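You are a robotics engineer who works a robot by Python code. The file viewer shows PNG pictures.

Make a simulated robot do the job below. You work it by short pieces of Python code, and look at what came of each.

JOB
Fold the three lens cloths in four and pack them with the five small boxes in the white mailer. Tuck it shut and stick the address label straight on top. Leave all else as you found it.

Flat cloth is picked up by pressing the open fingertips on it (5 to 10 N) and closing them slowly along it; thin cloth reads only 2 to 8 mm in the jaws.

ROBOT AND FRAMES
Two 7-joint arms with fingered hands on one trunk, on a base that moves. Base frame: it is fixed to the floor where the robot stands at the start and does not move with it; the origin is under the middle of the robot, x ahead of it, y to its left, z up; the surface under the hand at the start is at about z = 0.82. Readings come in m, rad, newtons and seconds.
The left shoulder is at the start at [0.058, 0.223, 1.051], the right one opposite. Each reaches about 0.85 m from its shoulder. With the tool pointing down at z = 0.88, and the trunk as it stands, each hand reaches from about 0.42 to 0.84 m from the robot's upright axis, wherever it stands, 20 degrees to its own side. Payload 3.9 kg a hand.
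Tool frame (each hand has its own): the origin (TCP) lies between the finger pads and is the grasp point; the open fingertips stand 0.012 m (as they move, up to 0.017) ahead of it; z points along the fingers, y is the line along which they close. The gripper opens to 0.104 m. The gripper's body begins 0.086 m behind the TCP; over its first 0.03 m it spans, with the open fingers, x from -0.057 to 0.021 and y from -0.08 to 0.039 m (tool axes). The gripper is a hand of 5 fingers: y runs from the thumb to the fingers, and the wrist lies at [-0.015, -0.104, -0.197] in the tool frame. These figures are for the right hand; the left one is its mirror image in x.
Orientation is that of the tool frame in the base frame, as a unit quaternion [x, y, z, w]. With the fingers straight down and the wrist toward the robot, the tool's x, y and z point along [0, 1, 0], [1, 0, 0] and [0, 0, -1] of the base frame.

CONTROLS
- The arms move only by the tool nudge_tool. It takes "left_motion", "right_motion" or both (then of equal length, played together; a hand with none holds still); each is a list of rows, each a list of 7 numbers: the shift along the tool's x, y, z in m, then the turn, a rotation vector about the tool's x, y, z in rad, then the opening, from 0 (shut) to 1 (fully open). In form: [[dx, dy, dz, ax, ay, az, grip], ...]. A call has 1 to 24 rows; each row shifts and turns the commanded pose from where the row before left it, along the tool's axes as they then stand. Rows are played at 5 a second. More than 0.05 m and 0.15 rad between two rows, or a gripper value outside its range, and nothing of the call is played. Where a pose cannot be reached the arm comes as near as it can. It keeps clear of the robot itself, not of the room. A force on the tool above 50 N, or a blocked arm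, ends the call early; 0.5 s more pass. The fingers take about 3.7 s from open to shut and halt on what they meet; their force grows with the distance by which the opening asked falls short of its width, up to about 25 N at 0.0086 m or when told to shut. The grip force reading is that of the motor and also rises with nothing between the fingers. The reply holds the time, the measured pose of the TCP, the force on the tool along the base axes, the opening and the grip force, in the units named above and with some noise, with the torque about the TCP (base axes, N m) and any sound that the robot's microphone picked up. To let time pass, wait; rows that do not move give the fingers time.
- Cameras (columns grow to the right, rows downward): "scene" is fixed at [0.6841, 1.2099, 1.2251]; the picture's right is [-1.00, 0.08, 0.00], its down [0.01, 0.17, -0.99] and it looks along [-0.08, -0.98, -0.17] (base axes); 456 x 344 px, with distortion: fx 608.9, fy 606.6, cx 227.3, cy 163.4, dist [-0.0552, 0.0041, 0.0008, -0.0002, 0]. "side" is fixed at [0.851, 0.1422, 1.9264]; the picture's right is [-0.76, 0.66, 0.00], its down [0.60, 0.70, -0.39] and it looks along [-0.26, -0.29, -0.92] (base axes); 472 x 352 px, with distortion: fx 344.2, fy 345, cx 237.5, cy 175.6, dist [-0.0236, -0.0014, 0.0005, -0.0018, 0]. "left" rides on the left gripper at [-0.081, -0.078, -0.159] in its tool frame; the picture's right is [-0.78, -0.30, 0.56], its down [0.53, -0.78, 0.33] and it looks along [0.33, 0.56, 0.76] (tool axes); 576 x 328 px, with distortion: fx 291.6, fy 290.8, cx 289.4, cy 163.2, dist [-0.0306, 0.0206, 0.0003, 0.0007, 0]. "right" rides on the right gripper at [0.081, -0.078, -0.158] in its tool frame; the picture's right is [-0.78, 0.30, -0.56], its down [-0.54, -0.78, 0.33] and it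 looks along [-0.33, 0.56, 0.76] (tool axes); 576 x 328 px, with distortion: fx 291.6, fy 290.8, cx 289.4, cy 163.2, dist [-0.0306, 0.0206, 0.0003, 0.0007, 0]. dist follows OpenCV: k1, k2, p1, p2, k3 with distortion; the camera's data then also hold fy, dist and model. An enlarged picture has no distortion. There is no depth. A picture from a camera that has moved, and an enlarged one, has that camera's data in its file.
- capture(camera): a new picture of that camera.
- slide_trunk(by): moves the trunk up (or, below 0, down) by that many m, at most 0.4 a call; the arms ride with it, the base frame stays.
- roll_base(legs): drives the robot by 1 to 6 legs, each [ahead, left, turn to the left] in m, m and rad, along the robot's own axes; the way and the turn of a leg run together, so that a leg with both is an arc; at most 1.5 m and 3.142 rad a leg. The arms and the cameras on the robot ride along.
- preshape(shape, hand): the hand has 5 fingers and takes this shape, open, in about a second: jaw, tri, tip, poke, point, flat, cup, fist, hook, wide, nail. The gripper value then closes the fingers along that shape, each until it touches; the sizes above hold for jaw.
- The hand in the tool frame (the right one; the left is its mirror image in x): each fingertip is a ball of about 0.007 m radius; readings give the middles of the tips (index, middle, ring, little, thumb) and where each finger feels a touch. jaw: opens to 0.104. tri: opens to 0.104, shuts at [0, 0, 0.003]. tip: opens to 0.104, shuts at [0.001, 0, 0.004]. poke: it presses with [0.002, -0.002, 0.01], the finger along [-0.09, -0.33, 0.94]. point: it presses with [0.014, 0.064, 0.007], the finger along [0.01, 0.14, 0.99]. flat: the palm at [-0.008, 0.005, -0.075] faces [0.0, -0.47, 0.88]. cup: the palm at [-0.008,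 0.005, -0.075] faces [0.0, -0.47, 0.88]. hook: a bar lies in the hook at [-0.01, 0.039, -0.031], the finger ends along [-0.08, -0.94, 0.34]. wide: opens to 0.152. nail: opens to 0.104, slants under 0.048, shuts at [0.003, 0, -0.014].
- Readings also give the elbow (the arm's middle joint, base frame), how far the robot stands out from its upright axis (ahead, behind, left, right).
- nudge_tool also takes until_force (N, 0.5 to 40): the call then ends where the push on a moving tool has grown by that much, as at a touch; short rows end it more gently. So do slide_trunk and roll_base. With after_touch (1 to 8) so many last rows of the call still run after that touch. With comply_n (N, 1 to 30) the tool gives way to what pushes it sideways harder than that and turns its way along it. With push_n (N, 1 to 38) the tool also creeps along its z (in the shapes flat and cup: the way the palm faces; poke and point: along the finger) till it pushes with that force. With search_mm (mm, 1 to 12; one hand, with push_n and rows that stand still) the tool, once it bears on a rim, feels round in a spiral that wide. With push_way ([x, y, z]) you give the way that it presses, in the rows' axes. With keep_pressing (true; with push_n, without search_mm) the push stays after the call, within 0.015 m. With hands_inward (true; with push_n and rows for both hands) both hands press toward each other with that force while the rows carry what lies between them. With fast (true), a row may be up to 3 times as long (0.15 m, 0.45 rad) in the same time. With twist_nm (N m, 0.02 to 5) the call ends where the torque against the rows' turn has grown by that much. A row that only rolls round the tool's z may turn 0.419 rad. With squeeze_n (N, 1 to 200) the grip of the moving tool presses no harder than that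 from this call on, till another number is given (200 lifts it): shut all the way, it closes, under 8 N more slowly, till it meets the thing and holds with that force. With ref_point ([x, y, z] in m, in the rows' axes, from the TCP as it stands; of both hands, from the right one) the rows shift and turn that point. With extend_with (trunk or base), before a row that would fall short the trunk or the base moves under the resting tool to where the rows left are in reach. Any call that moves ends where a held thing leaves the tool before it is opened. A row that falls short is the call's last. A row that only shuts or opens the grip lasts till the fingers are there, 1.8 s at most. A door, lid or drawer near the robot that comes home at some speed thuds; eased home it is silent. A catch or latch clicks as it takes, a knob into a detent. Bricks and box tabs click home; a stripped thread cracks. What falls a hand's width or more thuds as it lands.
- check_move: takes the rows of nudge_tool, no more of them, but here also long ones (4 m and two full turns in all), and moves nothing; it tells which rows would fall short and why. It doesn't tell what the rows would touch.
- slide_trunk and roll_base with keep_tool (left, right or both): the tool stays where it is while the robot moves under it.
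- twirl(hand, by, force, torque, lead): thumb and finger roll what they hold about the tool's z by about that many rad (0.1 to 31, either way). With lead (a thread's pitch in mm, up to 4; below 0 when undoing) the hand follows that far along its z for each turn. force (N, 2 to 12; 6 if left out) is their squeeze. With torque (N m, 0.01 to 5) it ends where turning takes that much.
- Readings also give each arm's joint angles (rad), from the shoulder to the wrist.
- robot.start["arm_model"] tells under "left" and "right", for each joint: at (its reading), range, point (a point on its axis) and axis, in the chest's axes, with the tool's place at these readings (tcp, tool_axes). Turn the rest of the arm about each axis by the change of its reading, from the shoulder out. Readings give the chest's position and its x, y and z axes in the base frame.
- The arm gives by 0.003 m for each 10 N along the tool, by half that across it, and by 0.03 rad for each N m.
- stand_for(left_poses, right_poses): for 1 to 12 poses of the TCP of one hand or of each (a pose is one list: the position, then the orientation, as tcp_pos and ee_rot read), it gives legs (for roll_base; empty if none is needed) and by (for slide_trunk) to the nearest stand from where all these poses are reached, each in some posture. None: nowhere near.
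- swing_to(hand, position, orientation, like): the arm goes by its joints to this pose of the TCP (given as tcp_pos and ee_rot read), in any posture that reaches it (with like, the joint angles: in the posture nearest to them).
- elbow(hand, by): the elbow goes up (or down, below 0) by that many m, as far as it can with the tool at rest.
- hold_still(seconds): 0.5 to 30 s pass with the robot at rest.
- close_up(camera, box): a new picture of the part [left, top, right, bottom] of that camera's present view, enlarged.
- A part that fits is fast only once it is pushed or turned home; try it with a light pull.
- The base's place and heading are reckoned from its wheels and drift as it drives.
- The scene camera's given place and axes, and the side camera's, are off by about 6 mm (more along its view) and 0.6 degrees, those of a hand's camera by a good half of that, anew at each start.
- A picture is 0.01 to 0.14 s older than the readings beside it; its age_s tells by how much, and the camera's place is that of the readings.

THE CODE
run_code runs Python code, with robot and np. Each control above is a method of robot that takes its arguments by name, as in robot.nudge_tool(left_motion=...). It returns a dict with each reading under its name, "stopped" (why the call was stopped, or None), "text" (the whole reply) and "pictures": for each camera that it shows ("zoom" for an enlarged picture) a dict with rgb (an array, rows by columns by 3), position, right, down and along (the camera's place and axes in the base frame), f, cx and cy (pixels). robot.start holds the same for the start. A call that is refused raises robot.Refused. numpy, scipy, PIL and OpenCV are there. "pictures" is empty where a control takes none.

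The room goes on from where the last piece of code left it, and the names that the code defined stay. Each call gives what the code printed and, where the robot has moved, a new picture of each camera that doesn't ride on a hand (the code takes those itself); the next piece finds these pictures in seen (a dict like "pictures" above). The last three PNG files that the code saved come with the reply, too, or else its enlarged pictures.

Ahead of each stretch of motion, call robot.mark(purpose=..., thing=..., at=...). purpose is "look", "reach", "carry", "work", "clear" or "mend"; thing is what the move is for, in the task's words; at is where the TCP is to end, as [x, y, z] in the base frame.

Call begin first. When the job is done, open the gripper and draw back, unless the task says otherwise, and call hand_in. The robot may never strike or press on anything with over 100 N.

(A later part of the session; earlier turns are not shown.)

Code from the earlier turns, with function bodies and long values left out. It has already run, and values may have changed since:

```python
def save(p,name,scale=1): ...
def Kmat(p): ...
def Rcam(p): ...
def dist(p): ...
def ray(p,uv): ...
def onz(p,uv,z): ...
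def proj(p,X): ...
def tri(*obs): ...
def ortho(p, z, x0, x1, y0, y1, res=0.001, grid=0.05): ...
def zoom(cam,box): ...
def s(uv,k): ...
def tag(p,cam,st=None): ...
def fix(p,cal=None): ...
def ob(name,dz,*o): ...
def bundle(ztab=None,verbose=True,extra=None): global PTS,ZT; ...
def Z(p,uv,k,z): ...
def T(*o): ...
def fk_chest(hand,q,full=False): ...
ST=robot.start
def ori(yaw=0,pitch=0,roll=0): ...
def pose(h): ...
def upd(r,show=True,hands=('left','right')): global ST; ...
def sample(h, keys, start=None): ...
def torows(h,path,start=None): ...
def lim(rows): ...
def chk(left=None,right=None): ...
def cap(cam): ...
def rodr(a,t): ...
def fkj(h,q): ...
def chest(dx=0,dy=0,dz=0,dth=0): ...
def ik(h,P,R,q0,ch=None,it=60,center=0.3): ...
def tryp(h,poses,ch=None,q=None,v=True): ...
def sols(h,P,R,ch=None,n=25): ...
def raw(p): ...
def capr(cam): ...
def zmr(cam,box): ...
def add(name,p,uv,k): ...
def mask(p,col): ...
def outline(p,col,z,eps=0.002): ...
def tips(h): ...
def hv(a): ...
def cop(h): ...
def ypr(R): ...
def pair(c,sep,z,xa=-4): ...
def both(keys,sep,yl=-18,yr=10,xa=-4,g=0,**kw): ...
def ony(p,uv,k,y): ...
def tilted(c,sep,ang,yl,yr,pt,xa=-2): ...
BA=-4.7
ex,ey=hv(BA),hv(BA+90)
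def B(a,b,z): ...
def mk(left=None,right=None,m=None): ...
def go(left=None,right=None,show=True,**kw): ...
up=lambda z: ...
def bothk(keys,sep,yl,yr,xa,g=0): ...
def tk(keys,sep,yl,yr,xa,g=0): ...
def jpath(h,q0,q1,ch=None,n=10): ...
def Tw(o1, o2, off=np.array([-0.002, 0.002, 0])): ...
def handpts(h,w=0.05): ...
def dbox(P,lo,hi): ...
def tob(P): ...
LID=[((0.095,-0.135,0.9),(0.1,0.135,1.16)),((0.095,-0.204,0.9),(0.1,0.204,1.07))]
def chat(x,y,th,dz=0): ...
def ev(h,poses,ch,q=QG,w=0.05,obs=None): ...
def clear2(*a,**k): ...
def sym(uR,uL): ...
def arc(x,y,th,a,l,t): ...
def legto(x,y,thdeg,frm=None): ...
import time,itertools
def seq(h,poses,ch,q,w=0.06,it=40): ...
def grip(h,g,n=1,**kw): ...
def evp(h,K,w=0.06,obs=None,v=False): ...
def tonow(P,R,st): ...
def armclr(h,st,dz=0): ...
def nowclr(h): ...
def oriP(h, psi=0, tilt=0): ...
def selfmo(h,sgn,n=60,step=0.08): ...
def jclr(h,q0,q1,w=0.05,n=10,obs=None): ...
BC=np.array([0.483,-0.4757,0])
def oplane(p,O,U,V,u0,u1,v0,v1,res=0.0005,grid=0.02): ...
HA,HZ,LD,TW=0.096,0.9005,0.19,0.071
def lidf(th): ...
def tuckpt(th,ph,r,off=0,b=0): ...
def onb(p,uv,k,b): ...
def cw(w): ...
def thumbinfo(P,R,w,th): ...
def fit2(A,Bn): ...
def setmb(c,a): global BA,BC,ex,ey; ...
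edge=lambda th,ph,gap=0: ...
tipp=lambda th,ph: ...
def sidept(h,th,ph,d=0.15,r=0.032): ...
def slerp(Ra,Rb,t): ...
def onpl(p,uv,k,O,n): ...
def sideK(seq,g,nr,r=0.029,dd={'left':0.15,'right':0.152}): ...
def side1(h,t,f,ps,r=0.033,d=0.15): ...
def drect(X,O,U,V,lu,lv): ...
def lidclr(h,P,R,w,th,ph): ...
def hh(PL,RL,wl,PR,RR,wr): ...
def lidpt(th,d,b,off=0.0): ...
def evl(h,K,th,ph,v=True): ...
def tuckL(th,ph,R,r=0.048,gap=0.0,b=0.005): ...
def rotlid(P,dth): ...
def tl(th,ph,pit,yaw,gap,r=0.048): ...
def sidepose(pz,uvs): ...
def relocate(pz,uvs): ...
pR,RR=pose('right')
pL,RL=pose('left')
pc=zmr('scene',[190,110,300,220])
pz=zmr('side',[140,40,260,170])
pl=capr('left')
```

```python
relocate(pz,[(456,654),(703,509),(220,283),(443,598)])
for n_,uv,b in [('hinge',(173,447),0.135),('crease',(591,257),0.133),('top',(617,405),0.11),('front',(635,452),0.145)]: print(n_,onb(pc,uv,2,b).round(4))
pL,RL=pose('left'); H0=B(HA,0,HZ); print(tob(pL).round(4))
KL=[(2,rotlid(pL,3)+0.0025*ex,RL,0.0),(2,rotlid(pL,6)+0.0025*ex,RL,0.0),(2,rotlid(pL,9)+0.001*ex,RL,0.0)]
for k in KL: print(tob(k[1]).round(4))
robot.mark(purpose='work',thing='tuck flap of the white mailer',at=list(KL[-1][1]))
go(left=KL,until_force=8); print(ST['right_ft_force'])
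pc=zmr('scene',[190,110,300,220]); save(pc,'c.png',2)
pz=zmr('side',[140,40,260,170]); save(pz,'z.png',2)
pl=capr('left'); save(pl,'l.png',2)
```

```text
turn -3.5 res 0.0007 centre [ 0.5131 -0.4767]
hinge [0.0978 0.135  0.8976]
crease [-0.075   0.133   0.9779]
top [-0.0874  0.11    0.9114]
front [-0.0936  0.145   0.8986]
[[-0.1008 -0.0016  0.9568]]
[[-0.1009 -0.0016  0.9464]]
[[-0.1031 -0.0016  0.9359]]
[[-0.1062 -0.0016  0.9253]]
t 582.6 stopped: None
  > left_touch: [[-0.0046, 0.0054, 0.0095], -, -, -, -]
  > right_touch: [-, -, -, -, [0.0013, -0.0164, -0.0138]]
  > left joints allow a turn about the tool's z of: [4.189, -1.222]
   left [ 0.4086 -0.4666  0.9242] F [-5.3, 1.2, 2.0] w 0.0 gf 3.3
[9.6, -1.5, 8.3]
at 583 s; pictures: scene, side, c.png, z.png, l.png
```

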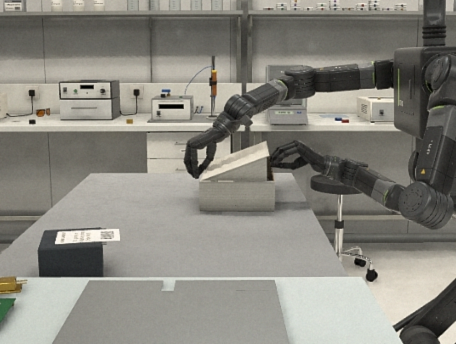

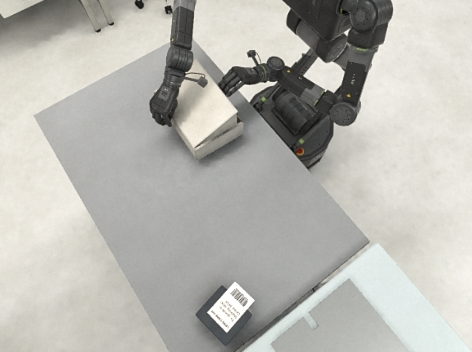

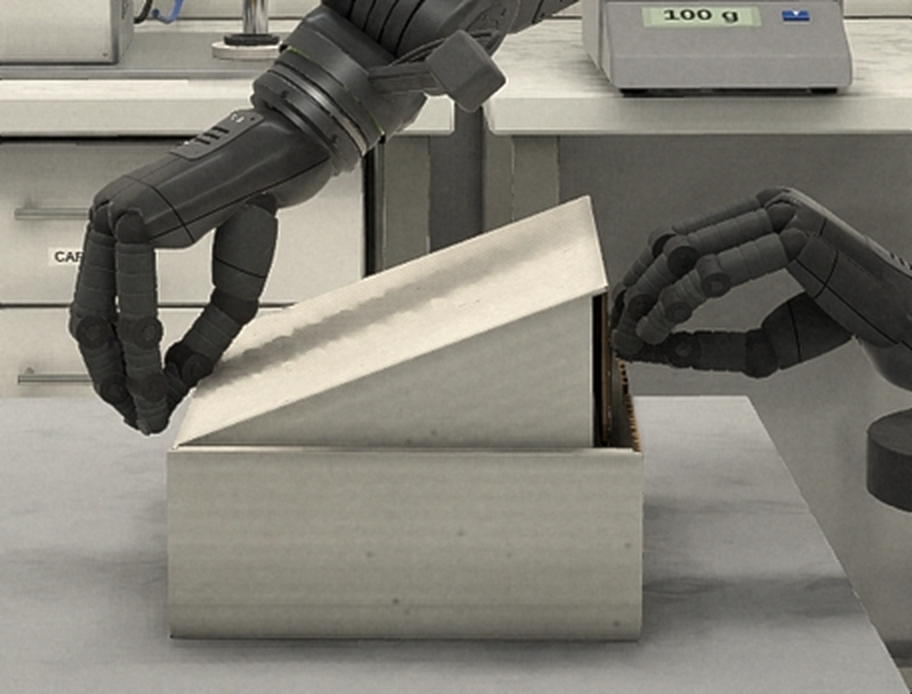

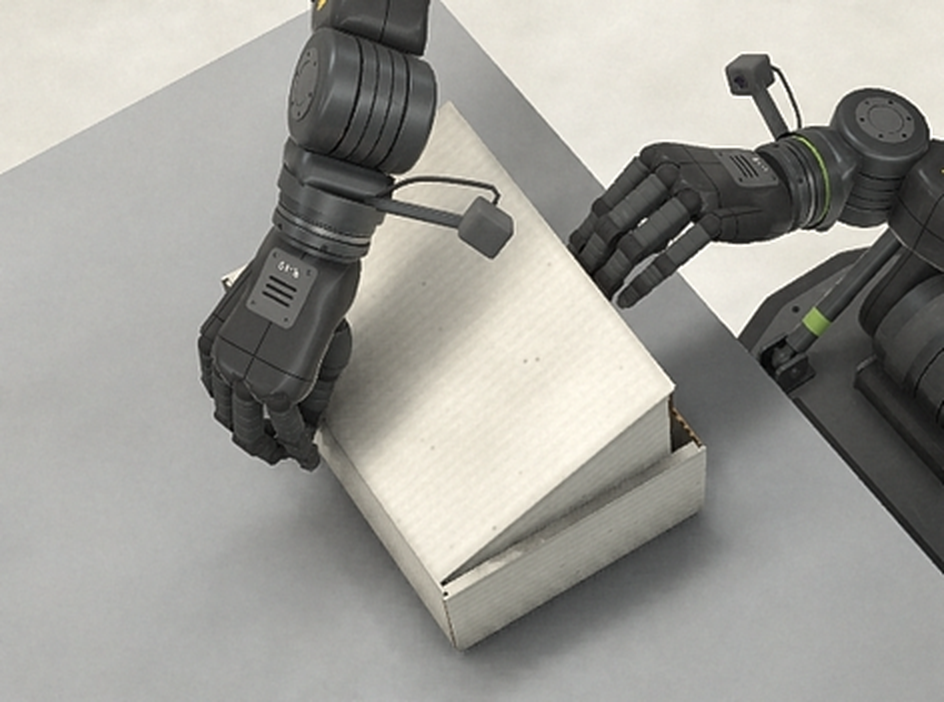

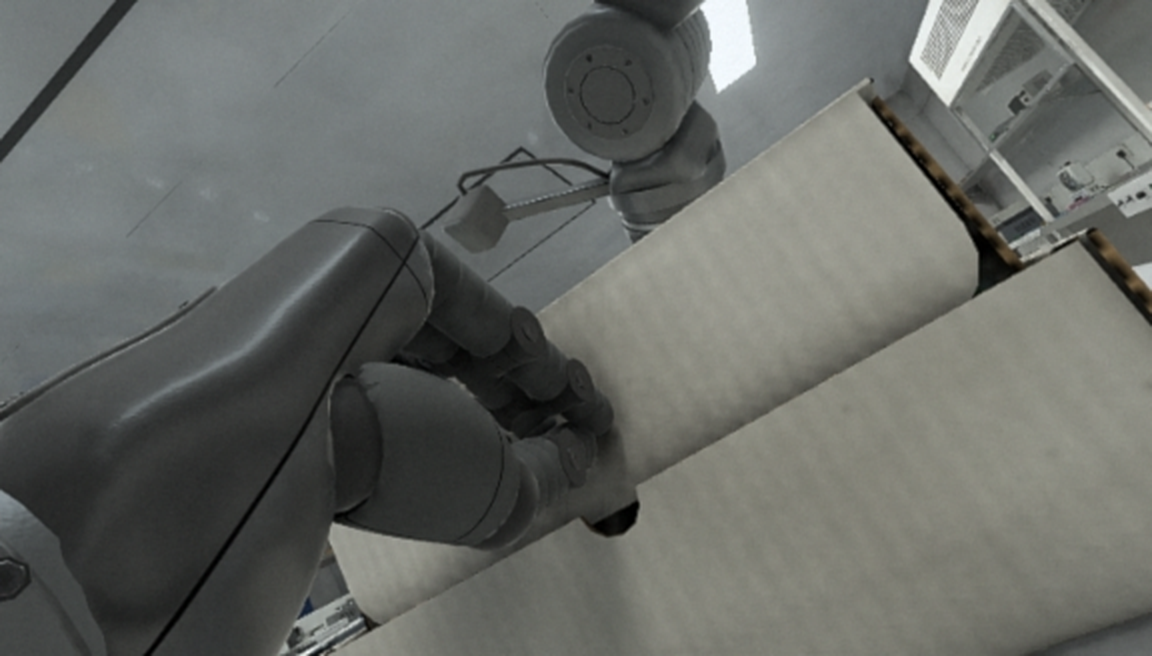

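```python
relocate(pz,[(459,652),(705,507),(222,282),(446,597)])
for n_,uv,b in [('hinge',(177,447),0.135),('crease',(606,291),0.133),('front',(640,452),0.145)]: print(n_,onb(pc,uv,2,b).round(4))
pR,RR=pose('right'); pL,RL=pose('left'); off=0.004*ex+up(0.006); print(tob(pR).round(4))
Rp=ori(BA+28,4)
KR=[(1,B(0.100,-0.013,0.910)+off,RR,0.0),(2,B(0.049,-0.015,0.929)+off,slerp(RR,Rp,0.4),0.0),(2,B(0.002,-0.018,0.943)+off,slerp(RR,Rp,0.8),0.0),(2,B(-0.036,-0.02,0.948)+off,Rp,0.0)]
print([hh(pL,RL,0,k[1]-off,k[2],0) for k in KR]); r=chk(right=KR)
if 'every row is in reach' in r['text']:
    robot.mark(purpose='work',thing='lid of the white mailer',at=list(B(-0.04,-0.02,0.914)))
    go(right=KR); print(ST['left_ft_force'],tob(pose('right')[0]).round(4))
pc=zmr('scene',[190,110,300,220]); save(pc,'c.png',2)
pz=zmr('side',[140,40,260,170]); save(pz,'z.png',2)
pl=capr('left'); save(pl,'l.png',2)
```

```text
turn -3.36 res 0.0006 centre [ 0.5113 -0.4767]
hinge [0.0983 0.135  0.8976]
crease [-0.0793  0.133   0.9637]
front [-0.0935  0.145   0.8985]
[[ 0.1076 -0.0115  0.8891]]
[0.096, 0.083, 0.071, 0.043]
  rows right 7 max step 0.031 turn 0.023
every row is in reach
right fingertips at the last pose, as now bent (base frame): [[0.477, -0.482, 0.944], [0.484, -0.5, 0.944], [0.487, -0.516, 0.949], [0.494, -0.529, 0.961], [0.475, -0.494, 0.951]]
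t 584.5 stopped: None
  > right joints allow a turn about the tool's z of: [2.618, -2.443]
   right [ 0.4742 -0.4914  0.9512] F [2.5, -0.5, 3.5] w 0.0 gf 9.0
   off target right [-0.0031  0.0016 -0.0028] 0.01
[-2.3, 0.3, -0.6] [[-0.0353 -0.0187  0.9512]]
at 585 s; pictures: scene, side, c.png, z.png, l.png
```

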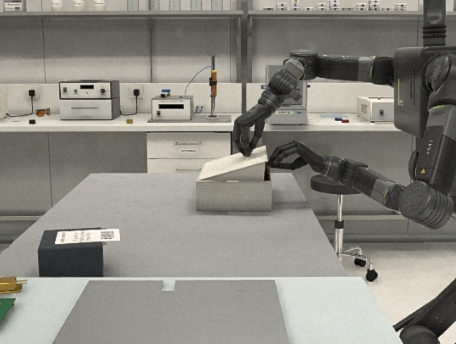

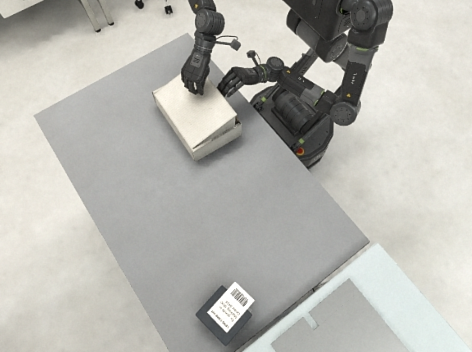

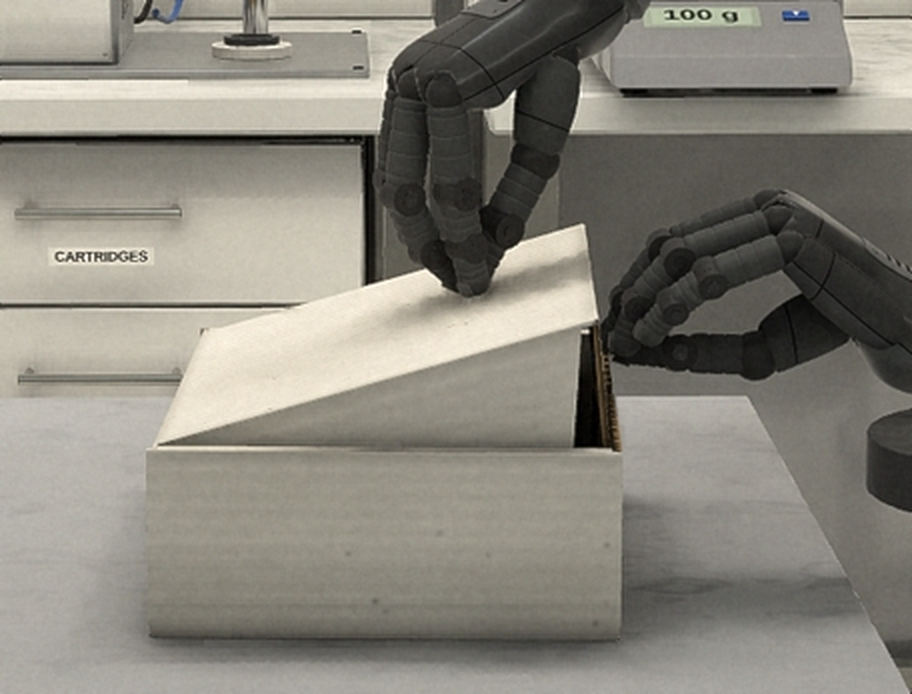

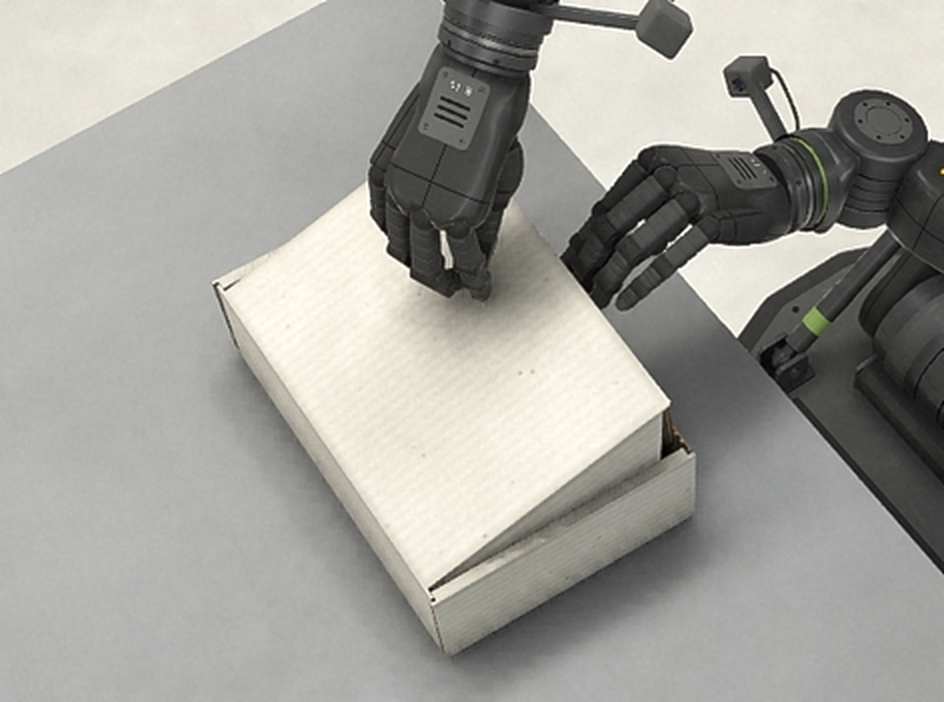

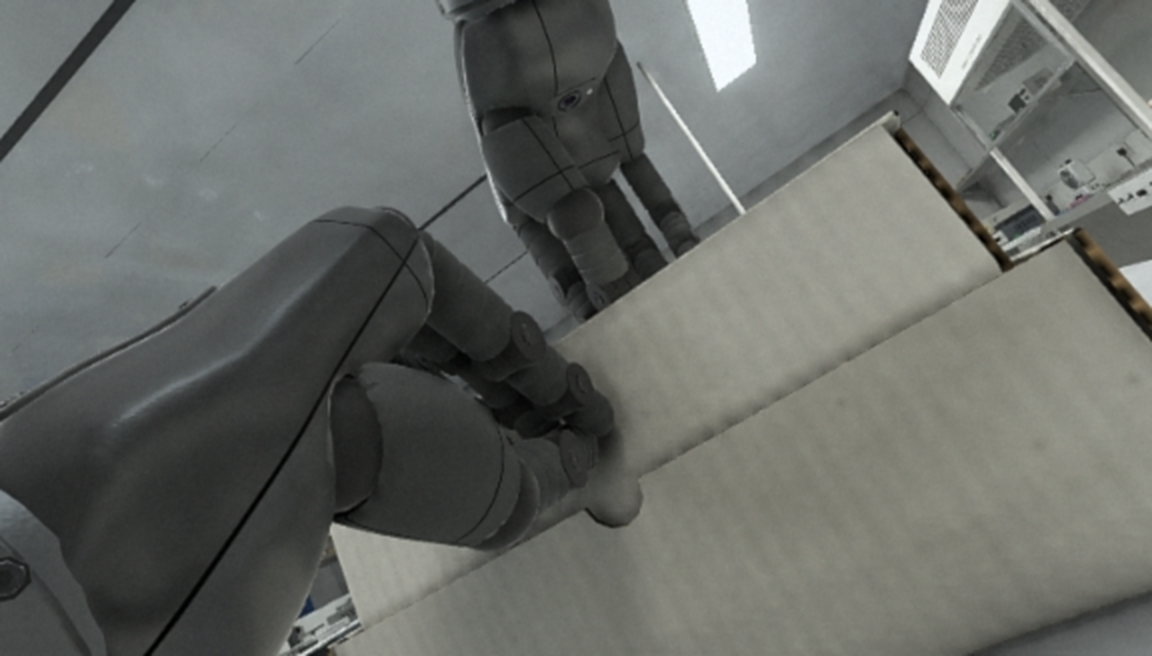

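```python
relocate(pz,[(448,656),(695,513),(215,283),(435,601)])
pR,RR=pose('right'); pL,RL=pose('left'); H0=B(HA,0,HZ); print(tob(pR).round(4))
KR=[(2,rotlid(pR,5),RR,0.0),(2,rotlid(pR,10),RR,0.0),(2,rotlid(pR,15),RR,0.0),(2,rotlid(pR,18),RR,0.0)]
for k in KR: print(tob(k[1]).round(4))
KL=[(2,pL-0.014*ex,RL,0.0),(6,pL-0.03*ex+0.02*ey+up(0.015),RL,0.0)]
go(right=KR,left=KL,until_force=12); print(tob(pose('right')[0]).round(4))
pc=zmr('scene',[190,110,300,220]); save(pc,'c.png',2)
pz=zmr('side',[140,40,260,170]); save(pz,'z.png',2)
pl=capr('left'); save(pl,'l.png',2)
```

```text
turn -3.97 res 0.0005 centre [ 0.5172 -0.478 ]
[[-0.0411 -0.0185  0.9512]]
[[-0.045  -0.0185  0.9391]]
[[-0.0478 -0.0185  0.9266]]
[[-0.0495 -0.0185  0.914 ]]
[[-0.0501 -0.0185  0.9064]]
t 588.0 stopped: None
  > right_touch: [-, [-0.0073, 0.0019, 0.0099], -, -, -]
  > left joints allow a turn about the tool's z of: [4.538, -1.396]
  > right joints allow a turn about the tool's z of: [2.618, -0.524]
   left [ 0.3838 -0.4427  0.9384] F [-1.0, 0.2, -0.3] w 0.0 gf 2.9
   right [ 0.4656 -0.4902  0.9092] F [2.7, -0.4, 8.7] w 0.0 gf 3.2
   off target right [0.0003 0.0001 0.0028] 0.006
[[-0.0498 -0.0183  0.9092]]
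at 588 s; pictures: scene, side, c.png, z.png, l.png
```

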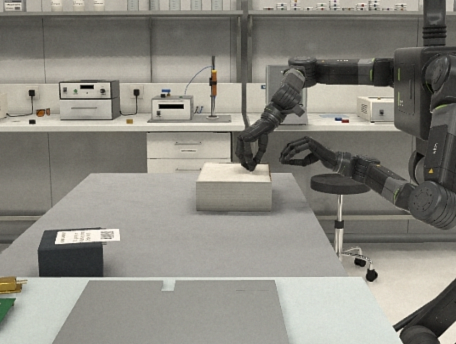

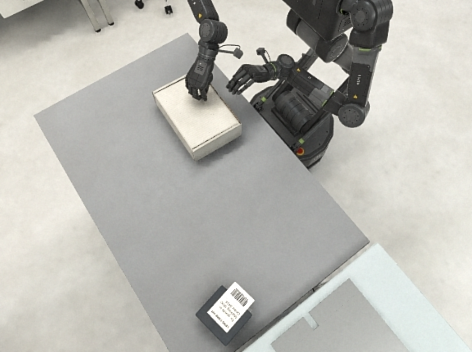

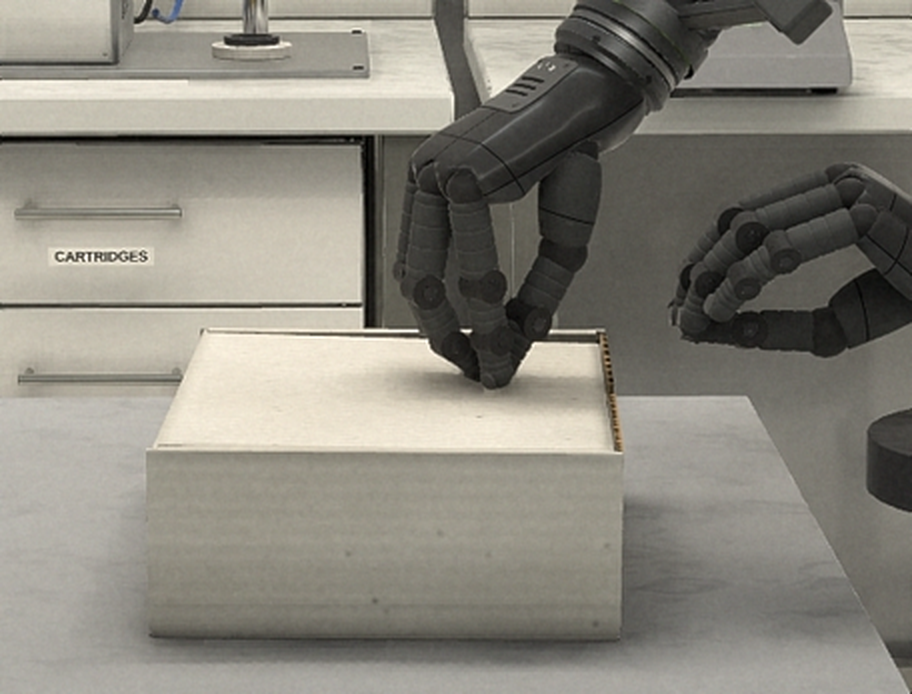

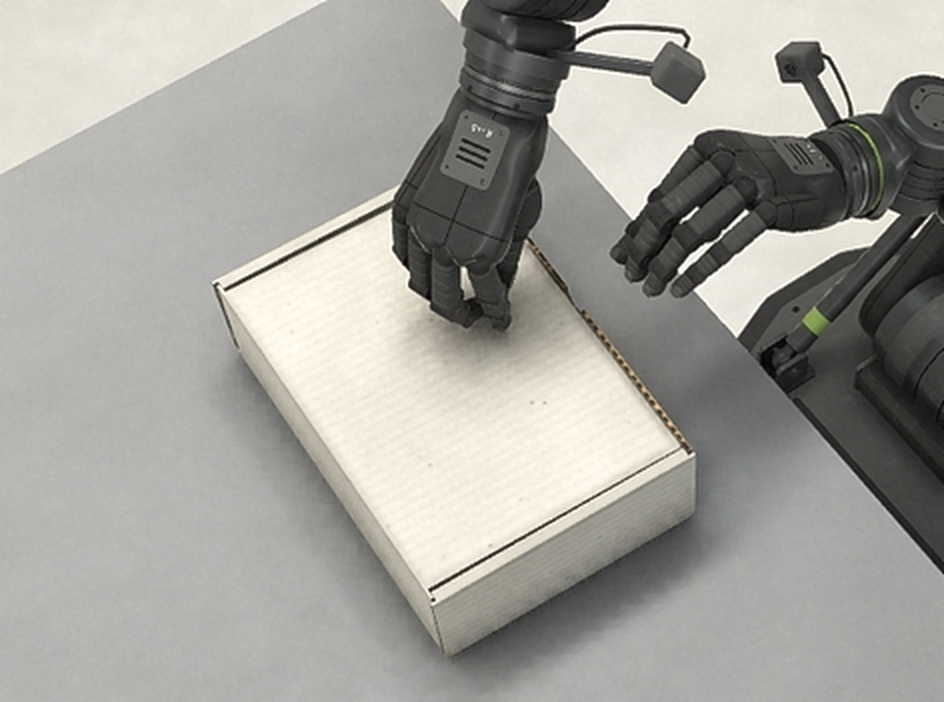

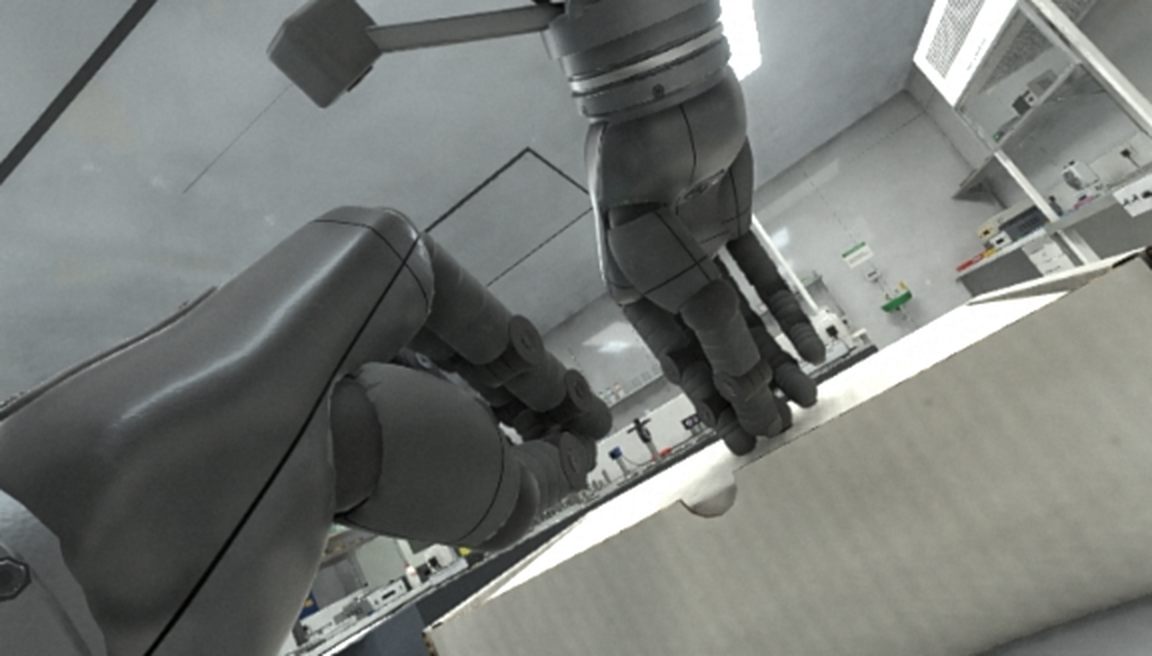

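```python
pR,RR=pose('right')
robot.mark(purpose='clear',thing='lid of the white mailer',at=list(pR+up(0.05)))
go(right=[(3,pR+up(0.012)-0.001*ex,RR,0.0),(3,pR+up(0.045),RR,0.1)])
pc=zmr('scene',[190,130,290,220]); save(pc,'c.png',2)
pz=zmr('side',[140,40,260,170]); save(pz,'z.png',2)
pl=capr('left'); save(pl,'l.png',2)
```

```text
t 589.9 stopped: None
  > right joints allow a turn about the tool's z of: [2.618, -2.618]
   right [ 0.4649 -0.49    0.9491] F [0.0, -0.1, -0.3] w 0.0113 gf 0.1
   off target right [-0.0007  0.0002 -0.0051] 0.009
at 590 s; pictures: scene, side, c.png, z.png, l.png
```

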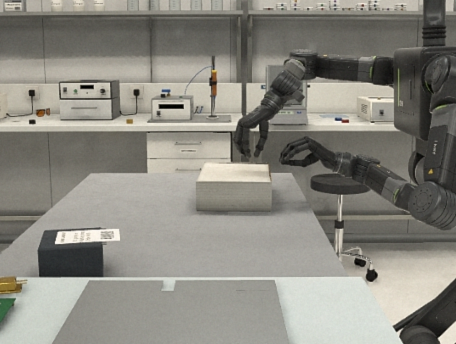

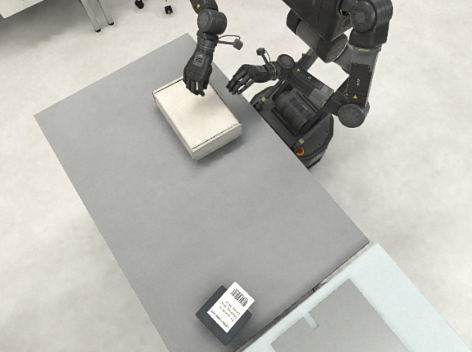

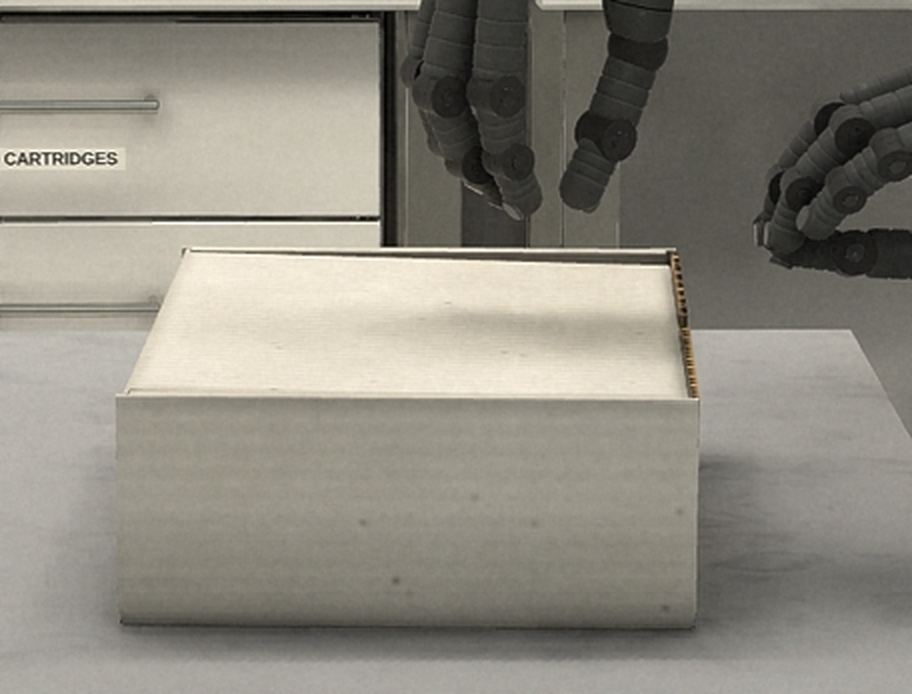

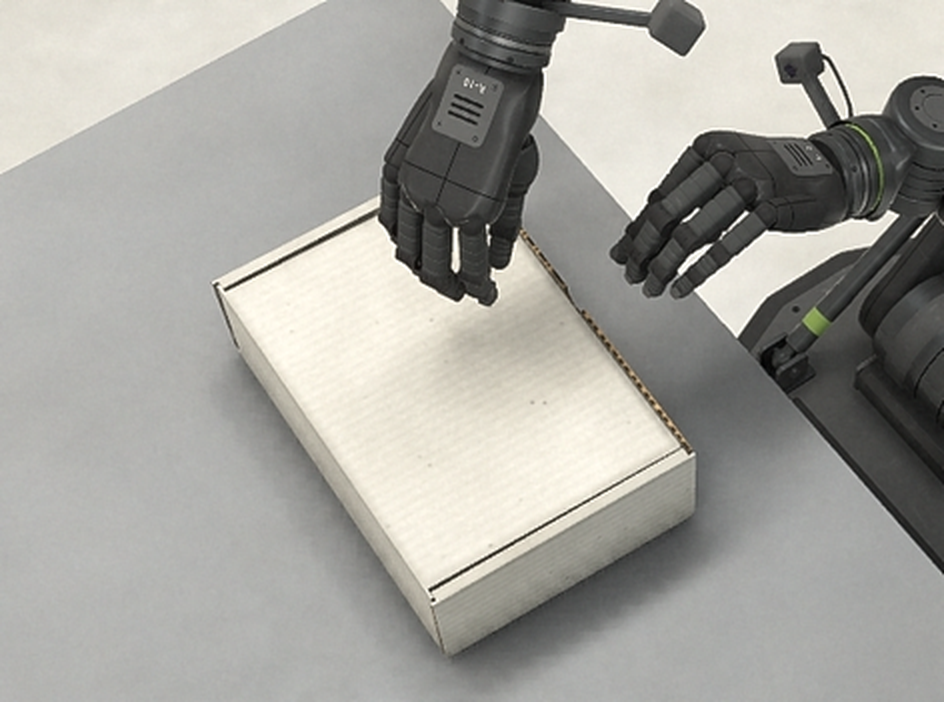

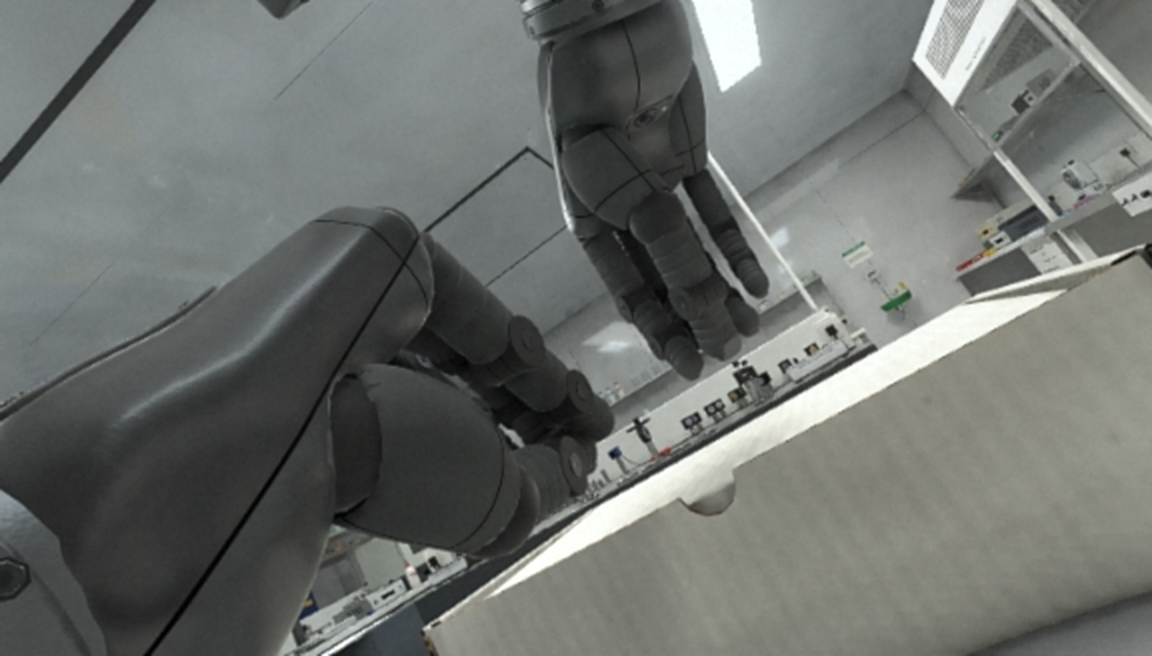

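```python
z1=zmr('scene',[30,212,130,287]); save(z1,'z1.png',2)
z2=zmr('side',[185,272,275,345]); save(z2,'z2.png',2)
print(ST['robot x, y, heading'],ST['chest position'],ST['trunk travel left (down, up)'])
```

```text
[-0.0468, -0.456, -0.083] [-0.0639, -0.4549, 1.1699] [-0.285, 0.106]
at 590 s; pictures: z1.png, z2.png
```

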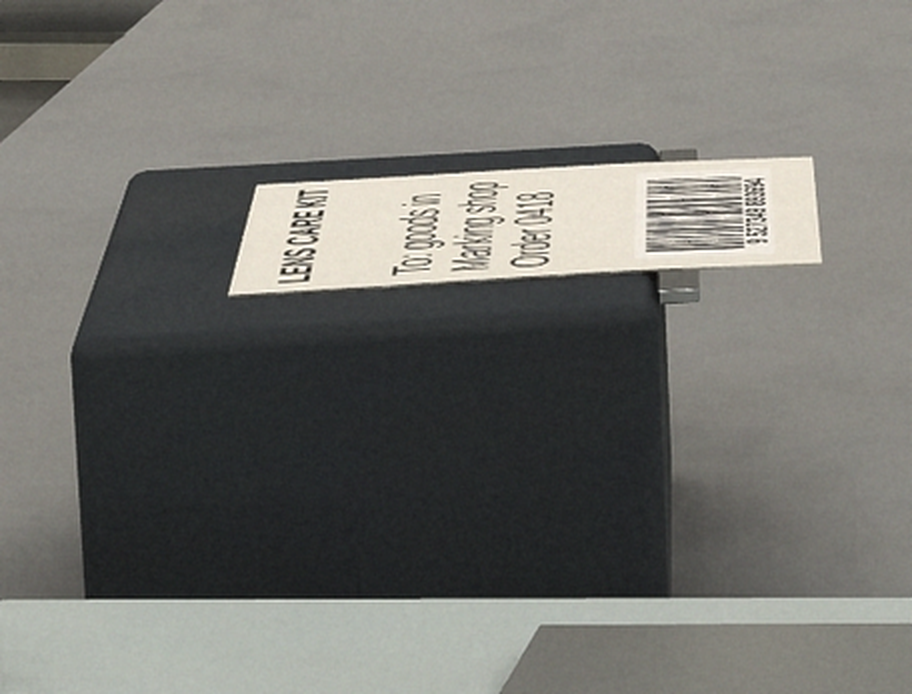

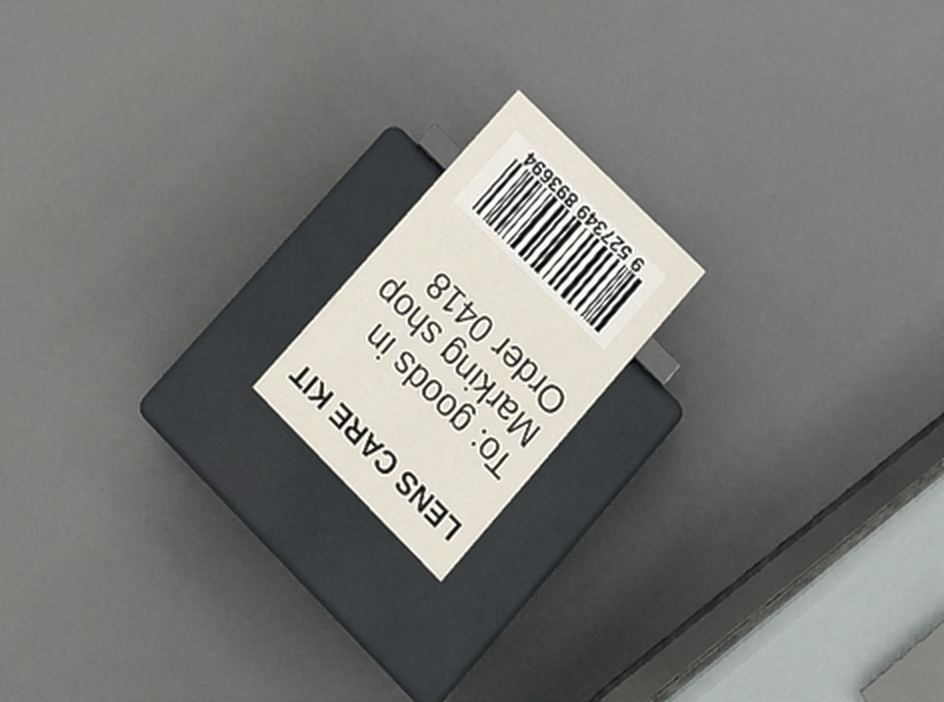

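```python
LC=np.array([T((z1,a,2),(z2,b,2))[0] if isinstance(T((z1,a,2),(z2,b,2)),tuple) else T((z1,a,2),(z2,b,2)) for a,b in [((813,157),(518,91)),((821,263),(705,272)),((229,296),(441,581)),((257,183),(253,387))]]); print(LC.round(4))
la=np.degrees(np.arctan2(*(LC[2]-LC[1]+LC[3]-LC[0])[1::-1])); print(la,BC,BA)
Pk=(LC[0]+LC[1])/2+0.011*hv(la)+np.array([-0.007,0,0])
res=[]
def armtab(pts):
    t=np.linspace(0,1,12)[:,None]; A=pts[3]*(1-t)+pts[5]*t; ra=np.linspace(0.058,0.045,12); m=A[:,0]>0.29+0.085*(A[:,1]+0.85)-0.05
    return round(float((A[m,2]-ra[m]-0.82).min()),3) if m.any() else 9
for x,y,th in itertools.product((0.0,0.05,0.1),(-0.25,-0.3,-0.35,-0.4),(-20,-10,0,10)):
    ch=chat(x,y,th,-0.08)
    q,e,m,pts=ik('left',Pk,ori(la,62),[0.9,0.5,-0.8,1.0,0.5,-0.8,0.5],ch)
    q2,e2,m2,pts2=ik('left',B(-0.046,0,0.925),ori(BA,62),[0.6,0.3,-0.9,2.0,-0.5,-1.3,1.0],ch)
    q3,e3,m3,pts3=ik('right',B(0.035,-0.01,0.91),ori(BA+70,0),[1.5,0.4,-1.4,1.4,1.5,-1.1,0.0],ch)
    if max(e,e2,e3)<0.002: print((x,y,th),round(m,2),q[3].round(2),pts[3].round(2),armtab(pts),'|',round(m2,2),pts2[3].round(2),q2.round(1),'|',round(m3,2))
```

```text
[[0.7975 0.0623 0.8925]
 [0.7889 0.138  0.8925]
 [0.9024 0.1511 0.8929]
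 [0.9111 0.0753 0.8936]]
6.554455465971573 [ 0.5172 -0.478   0.    ] -6.914388096389468
(0.0, -0.25, -20) 0.71 1.06 [ 0.28 -0.    0.9 ] 0.025 | 0.37 [ 0.24 -0.13  0.88] [ 0.5 -0.  -1.2  1.6 -1.3 -1.4  1.4] | 0.69
(0.0, -0.25, -10) 0.62 0.85 [0.28 0.01 0.93] 0.028 | 0.26 [ 0.23 -0.13  0.9 ] [ 0.6 -0.1 -1.3  1.4 -1.2 -1.4  1.5] | 0.85
(0.0, -0.25, 0) 0.44 0.48 [0.29 0.02 0.98] 0.028 | 0.15 [ 0.22 -0.13  0.92] [ 0.6 -0.3 -1.5  1.3 -1.1 -1.4  1.5] | 0.92
(0.0, -0.3, -20) 0.84 0.95 [ 0.29 -0.01  0.92] 0.028 | 0.48 [ 0.22 -0.13  0.87] [ 0.4  0.1 -1.1  1.7 -1.3 -1.3  1.3] | 0.64
(0.0, -0.3, -10) 0.69 0.73 [ 0.29 -0.    0.94] 0.028 | 0.39 [ 0.21 -0.13  0.88] [ 0.4 -0.  -1.2  1.6 -1.3 -1.3  1.4] | 0.9
(0.0, -0.3, 0) 0.09 0.13 [0.31 0.01 1.03] 0.029 | 0.28 [ 0.19 -0.13  0.89] [ 0.5 -0.1 -1.3  1.5 -1.2 -1.3  1.4] | 0.95
(0.0, -0.35, -20) 0.76 0.79 [ 0.3  -0.02  0.94] 0.028 | 0.61 [ 0.21 -0.14  0.86] [ 0.3  0.2 -1.   1.9 -1.3 -1.3  1.3] | 0.57
(0.0, -0.35, -10) 0.48 0.51 [ 0.3  -0.02  0.97] 0.028 | 0.51 [ 0.19 -0.14  0.87] [ 0.4  0.1 -1.2  1.8 -1.3 -1.2  1.4] | 0.85
(0.0, -0.4, -20) 0.49 0.53 [ 0.32 -0.04  0.97] 0.028 | 0.48 [ 0.2  -0.14  0.86] [ 0.2  0.3 -1.   2.  -1.3 -1.3  1.3] | 0.48
(0.05, -0.25, -20) 0.69 1.32 [0.28 0.01 0.88] 0.003 | 0.33 [ 0.26 -0.13  0.87] [ 0.4 -0.1 -1.2  1.6 -1.4 -1.5  1.3] | 0.85
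(0.05, -0.25, -10) 0.63 1.16 [0.28 0.02 0.89] 0.015 | 0.24 [ 0.25 -0.13  0.89] [ 0.4 -0.2 -1.3  1.5 -1.3 -1.4  1.4] | 0.91
(0.05, -0.25, 0) 0.52 0.95 [0.28 0.02 0.92] 0.028 | 0.15 [ 0.23 -0.13  0.9 ] [ 0.5 -0.3 -1.5  1.4 -1.2 -1.4  1.5] | 0.86
(0.05, -0.25, 10) 0.4 0.63 [0.29 0.02 0.96] 0.028 | 0.04 [ 0.2  -0.13  0.91] [ 0.5 -0.4 -1.6  1.3 -1.2 -1.3  1.5] | 0.71
(0.05, -0.3, -20) 0.81 1.23 [ 0.28 -0.    0.89] 0.013 | 0.45 [ 0.24 -0.14  0.86] [ 0.3  0.  -1.1  1.8 -1.4 -1.4  1.3] | 0.8
(0.05, -0.3, -10) 0.76 1.07 [0.28 0.01 0.9 ] 0.026 | 0.37 [ 0.23 -0.13  0.87] [ 0.3 -0.  -1.3  1.7 -1.4 -1.4  1.3] | 0.94
(0.05, -0.3, 0) 0.66 0.85 [0.28 0.01 0.93] 0.028 | 0.28 [ 0.21 -0.13  0.88] [ 0.4 -0.1 -1.4  1.6 -1.3 -1.3  1.4] | 0.81
(0.05, -0.3, 10) 0.41 0.45 [0.3  0.01 0.98] 0.028 | 0.2 [ 0.19 -0.14  0.88] [ 0.4 -0.2 -1.5  1.5 -1.3 -1.2  1.4] | 0.66
(0.05, -0.35, -20) 0.92 1.1 [ 0.29 -0.02  0.9 ] 0.026 | 0.55 [ 0.23 -0.14  0.85] [ 0.2  0.2 -1.1  2.  -1.4 -1.4  1.3] | 0.72
(0.05, -0.35, -10) 0.89 0.94 [ 0.29 -0.01  0.92] 0.028 | 0.5 [ 0.21 -0.14  0.86] [ 0.3  0.1 -1.2  1.9 -1.4 -1.3  1.3] | 0.97
(0.05, -0.35, 0) 0.65 0.69 [ 0.29 -0.    0.95] 0.028 | 0.42 [ 0.19 -0.14  0.86] [ 0.3  0.  -1.3  1.8 -1.3 -1.2  1.3] | 0.79
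(0.05, -0.4, -20) 0.89 0.93 [ 0.3  -0.04  0.93] 0.028 | 0.42 [ 0.22 -0.14  0.86] [ 0.1  0.3 -1.   2.1 -1.4 -1.3  1.3] | 0.63
(0.05, -0.4, -10) 0.71 0.75 [ 0.3  -0.02  0.95] 0.028 | 0.5 [ 0.2  -0.14  0.86] [ 0.2  0.2 -1.1  2.  -1.4 -1.3  1.3] | 0.88
(0.05, -0.4, 0) 0.34 0.37 [ 0.32 -0.03  1.  ] 0.028 | 0.55 [ 0.17 -0.15  0.86] [ 0.3  0.2 -1.2  1.9 -1.3 -1.2  1.3] | 0.79
(0.1, -0.25, -20) 0.92 1.52 [0.27 0.1  0.89] 0.014 | 0.29 [ 0.27 -0.14  0.86] [ 0.3 -0.1 -1.3  1.7 -1.5 -1.5  1.3] | 0.89
(0.1, -0.25, -10) 0.66 1.4 [0.28 0.04 0.87] -0.001 | 0.22 [ 0.26 -0.13  0.87] [ 0.3 -0.2 -1.4  1.6 -1.4 -1.5  1.3] | 0.81
(0.1, -0.25, 0) 0.57 1.24 [0.28 0.03 0.88] 0.01 | 0.14 [ 0.24 -0.13  0.88] [ 0.4 -0.3 -1.5  1.5 -1.4 -1.4  1.4] | 0.65
(0.1, -0.25, 10) 0.45 1.02 [0.28 0.02 0.91] 0.028 | 0.07 [ 0.21 -0.13  0.88] [ 0.3 -0.3 -1.6  1.4 -1.4 -1.3  1.4] | 0.52
(0.1, -0.3, -20) 0.77 1.44 [0.28 0.01 0.87] 0.0 | 0.41 [ 0.26 -0.14  0.85] [ 0.2  0.  -1.2  1.8 -1.5 -1.4  1.3] | 0.94
(0.1, -0.3, -10) 0.77 1.32 [0.28 0.02 0.88] 0.008 | 0.35 [ 0.24 -0.14  0.86] [ 0.2 -0.1 -1.3  1.8 -1.5 -1.4  1.3] | 0.76
(0.1, -0.3, 0) 0.69 1.16 [0.28 0.02 0.9 ] 0.019 | 0.28 [ 0.22 -0.14  0.86] [ 0.3 -0.1 -1.4  1.7 -1.4 -1.3  1.3] | 0.6
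(0.1, -0.3, 10) 0.57 0.93 [0.28 0.01 0.92] 0.028 | 0.21 [ 0.19 -0.14  0.87] [ 0.3 -0.2 -1.5  1.6 -1.4 -1.2  1.3] | 0.46
(0.1, -0.35, -20) 0.87 1.32 [ 0.29 -0.01  0.89] 0.01 | 0.52 [ 0.24 -0.14  0.85] [ 0.1  0.1 -1.2  2.  -1.6 -1.4  1.3] | 0.85
(0.1, -0.35, -10) 0.88 1.21 [0.28 0.   0.9 ] 0.021 | 0.48 [ 0.22 -0.14  0.85] [ 0.2  0.1 -1.3  1.9 -1.5 -1.3  1.3] | 0.74
(0.1, -0.35, 0) 0.81 1.04 [0.28 0.01 0.91] 0.028 | 0.42 [ 0.2  -0.14  0.85] [ 0.2  0.  -1.4  1.9 -1.4 -1.3  1.3] | 0.58
(0.1, -0.35, 10) 0.69 0.79 [0.29 0.   0.94] 0.028 | 0.36 [ 0.18 -0.15  0.86] [ 0.2 -0.  -1.4  1.8 -1.4 -1.2  1.3] | 0.44
(0.1, -0.4, -20) 0.97 1.17 [ 0.3  -0.04  0.9 ] 0.027 | 0.38 [ 0.23 -0.14  0.85] [-0.   0.3 -1.1  2.1 -1.6 -1.4  1.3] | 0.74
(0.1, -0.4, -10) 0.99 1.06 [ 0.29 -0.02  0.92] 0.028 | 0.44 [ 0.21 -0.14  0.85] [ 0.1  0.2 -1.2  2.1 -1.5 -1.3  1.3] | 0.75
(0.1, -0.4, 0) 0.84 0.87 [ 0.29 -0.01  0.94] 0.028 | 0.51 [ 0.19 -0.14  0.85] [ 0.2  0.2 -1.3  2.  -1.4 -1.2  1.3] | 0.58
(0.1, -0.4, 10) 0.51 0.55 [ 0.3  -0.02  0.98] 0.028 | 0.5 [ 0.16 -0.15  0.85] [ 0.2  0.1 -1.4  1.9 -1.4 -1.1  1.3] | 0.43
at 590 s; pictures: none, as the robot has not moved
```

```python
SL=(0.02,-0.34,-13); BW=(BC.copy(),BA)
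Pk=(LC[0]+LC[1])/2+0.011*hv(la)+np.array([-0.006,0,0.002]); Rk=ori(la,62)
Pl,Rl=tonow(Pk-0.075*hv(la)+up(0.05),Rk,SL); Pr_,Rr_=tonow(B(0.02,-0.13,0.975),ori(BA+62,0),SL); print(Pl,ypr(Rl),tob(Pr_))
robot.mark(purpose='reach',thing='address label',at=list(Pk))
pL,RL=pose('left')
KL=[(4,np.array([0.395,-0.27,0.965]),slerp(RL,Rl,0.3),0.15),(4,np.array([0.47,-0.09,0.965]),slerp(RL,Rl,0.7),0.32),(4,Pl,Rl,0.32)]
KR=[(12,Pr_,Rr_,0.0)]
LID0=LID; LID=[((-0.098,-0.145,0.82),(0.098,0.145,0.902))]
o=evp('left',KL,0.02,v=False); r=chk(left=KL,right=KR)
if 'every row is in reach' in r['text'] and o[:,2:].min()>0.015:
    go(left=KL,right=KR,squeeze_n=8); print(ST['left_elbow'],ST['left_joint angles'])
    leg=legto(*SL); print(leg)
    upd(robot.roll_base(legs=[leg])); print(ST['robot x, y, heading'],ST['left_elbow'])
    pl=capr('left'); save(pl,'l.png',2)
    pc=zmr('scene',[30,170,230,320]); save(pc,'c.png',2)
```

```text
[0.5875 0.0732 0.9445] [14.8 62.  -0. ] [[-0.0081 -0.175   0.975 ]]
rows 15 err 0.000 marg 0.17 clr [0.044 0.044 0.223]
  rows left 12 max step 0.052 turn 0.041
  rows right 12 max step 0.014 turn 0.061
every row is in reach
left fingertips at the last pose, as now bent (base frame): [[0.592, 0.067, 0.944], [0.588, 0.085, 0.945], [0.581, 0.101, 0.948], [0.568, 0.112, 0.956], [0.584, 0.075, 0.939]]
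right fingertips at the last pose, as now bent (base frame): [[0.489, -0.637, 0.971], [0.504, -0.645, 0.971], [0.519, -0.652, 0.975], [0.534, -0.657, 0.987], [0.483, -0.664, 0.972]]
t 593.6 stopped: None
  > left joints allow a turn about the tool's z of: [0.873, -5.236]
  > right joints allow a turn about the tool's z of: [3.665, -1.396]
   left [0.587  0.0735 0.9444] F [-0.6, 0.0, -0.2] w 0.0319 gf 0.1
   right [ 0.4883 -0.6505  0.9746] F [-0.1, 0.0, -0.4] w 0.0 gf 2.9
[0.084, 0.057, 1.053] [0.431, 1.194, -0.712, 1.389, -1.152, -0.642, 2.459]
[0.048139294012806325, 0.12502718521163916, -0.14389280275926286]
t 595.5 stopped: None
   left [0.7232 0.0932 0.944 ] F [-0.5, 0.4, -0.3] w 0.0319 gf 0.0
   right [ 0.5222 -0.6091  0.9745] F [-0.3, -0.3, -0.7] w 0.0 gf 2.9
[0.0151, -0.338, -0.231] [0.223, 0.149, 1.053]
at 596 s; pictures: scene, side, l.png, c.png
```

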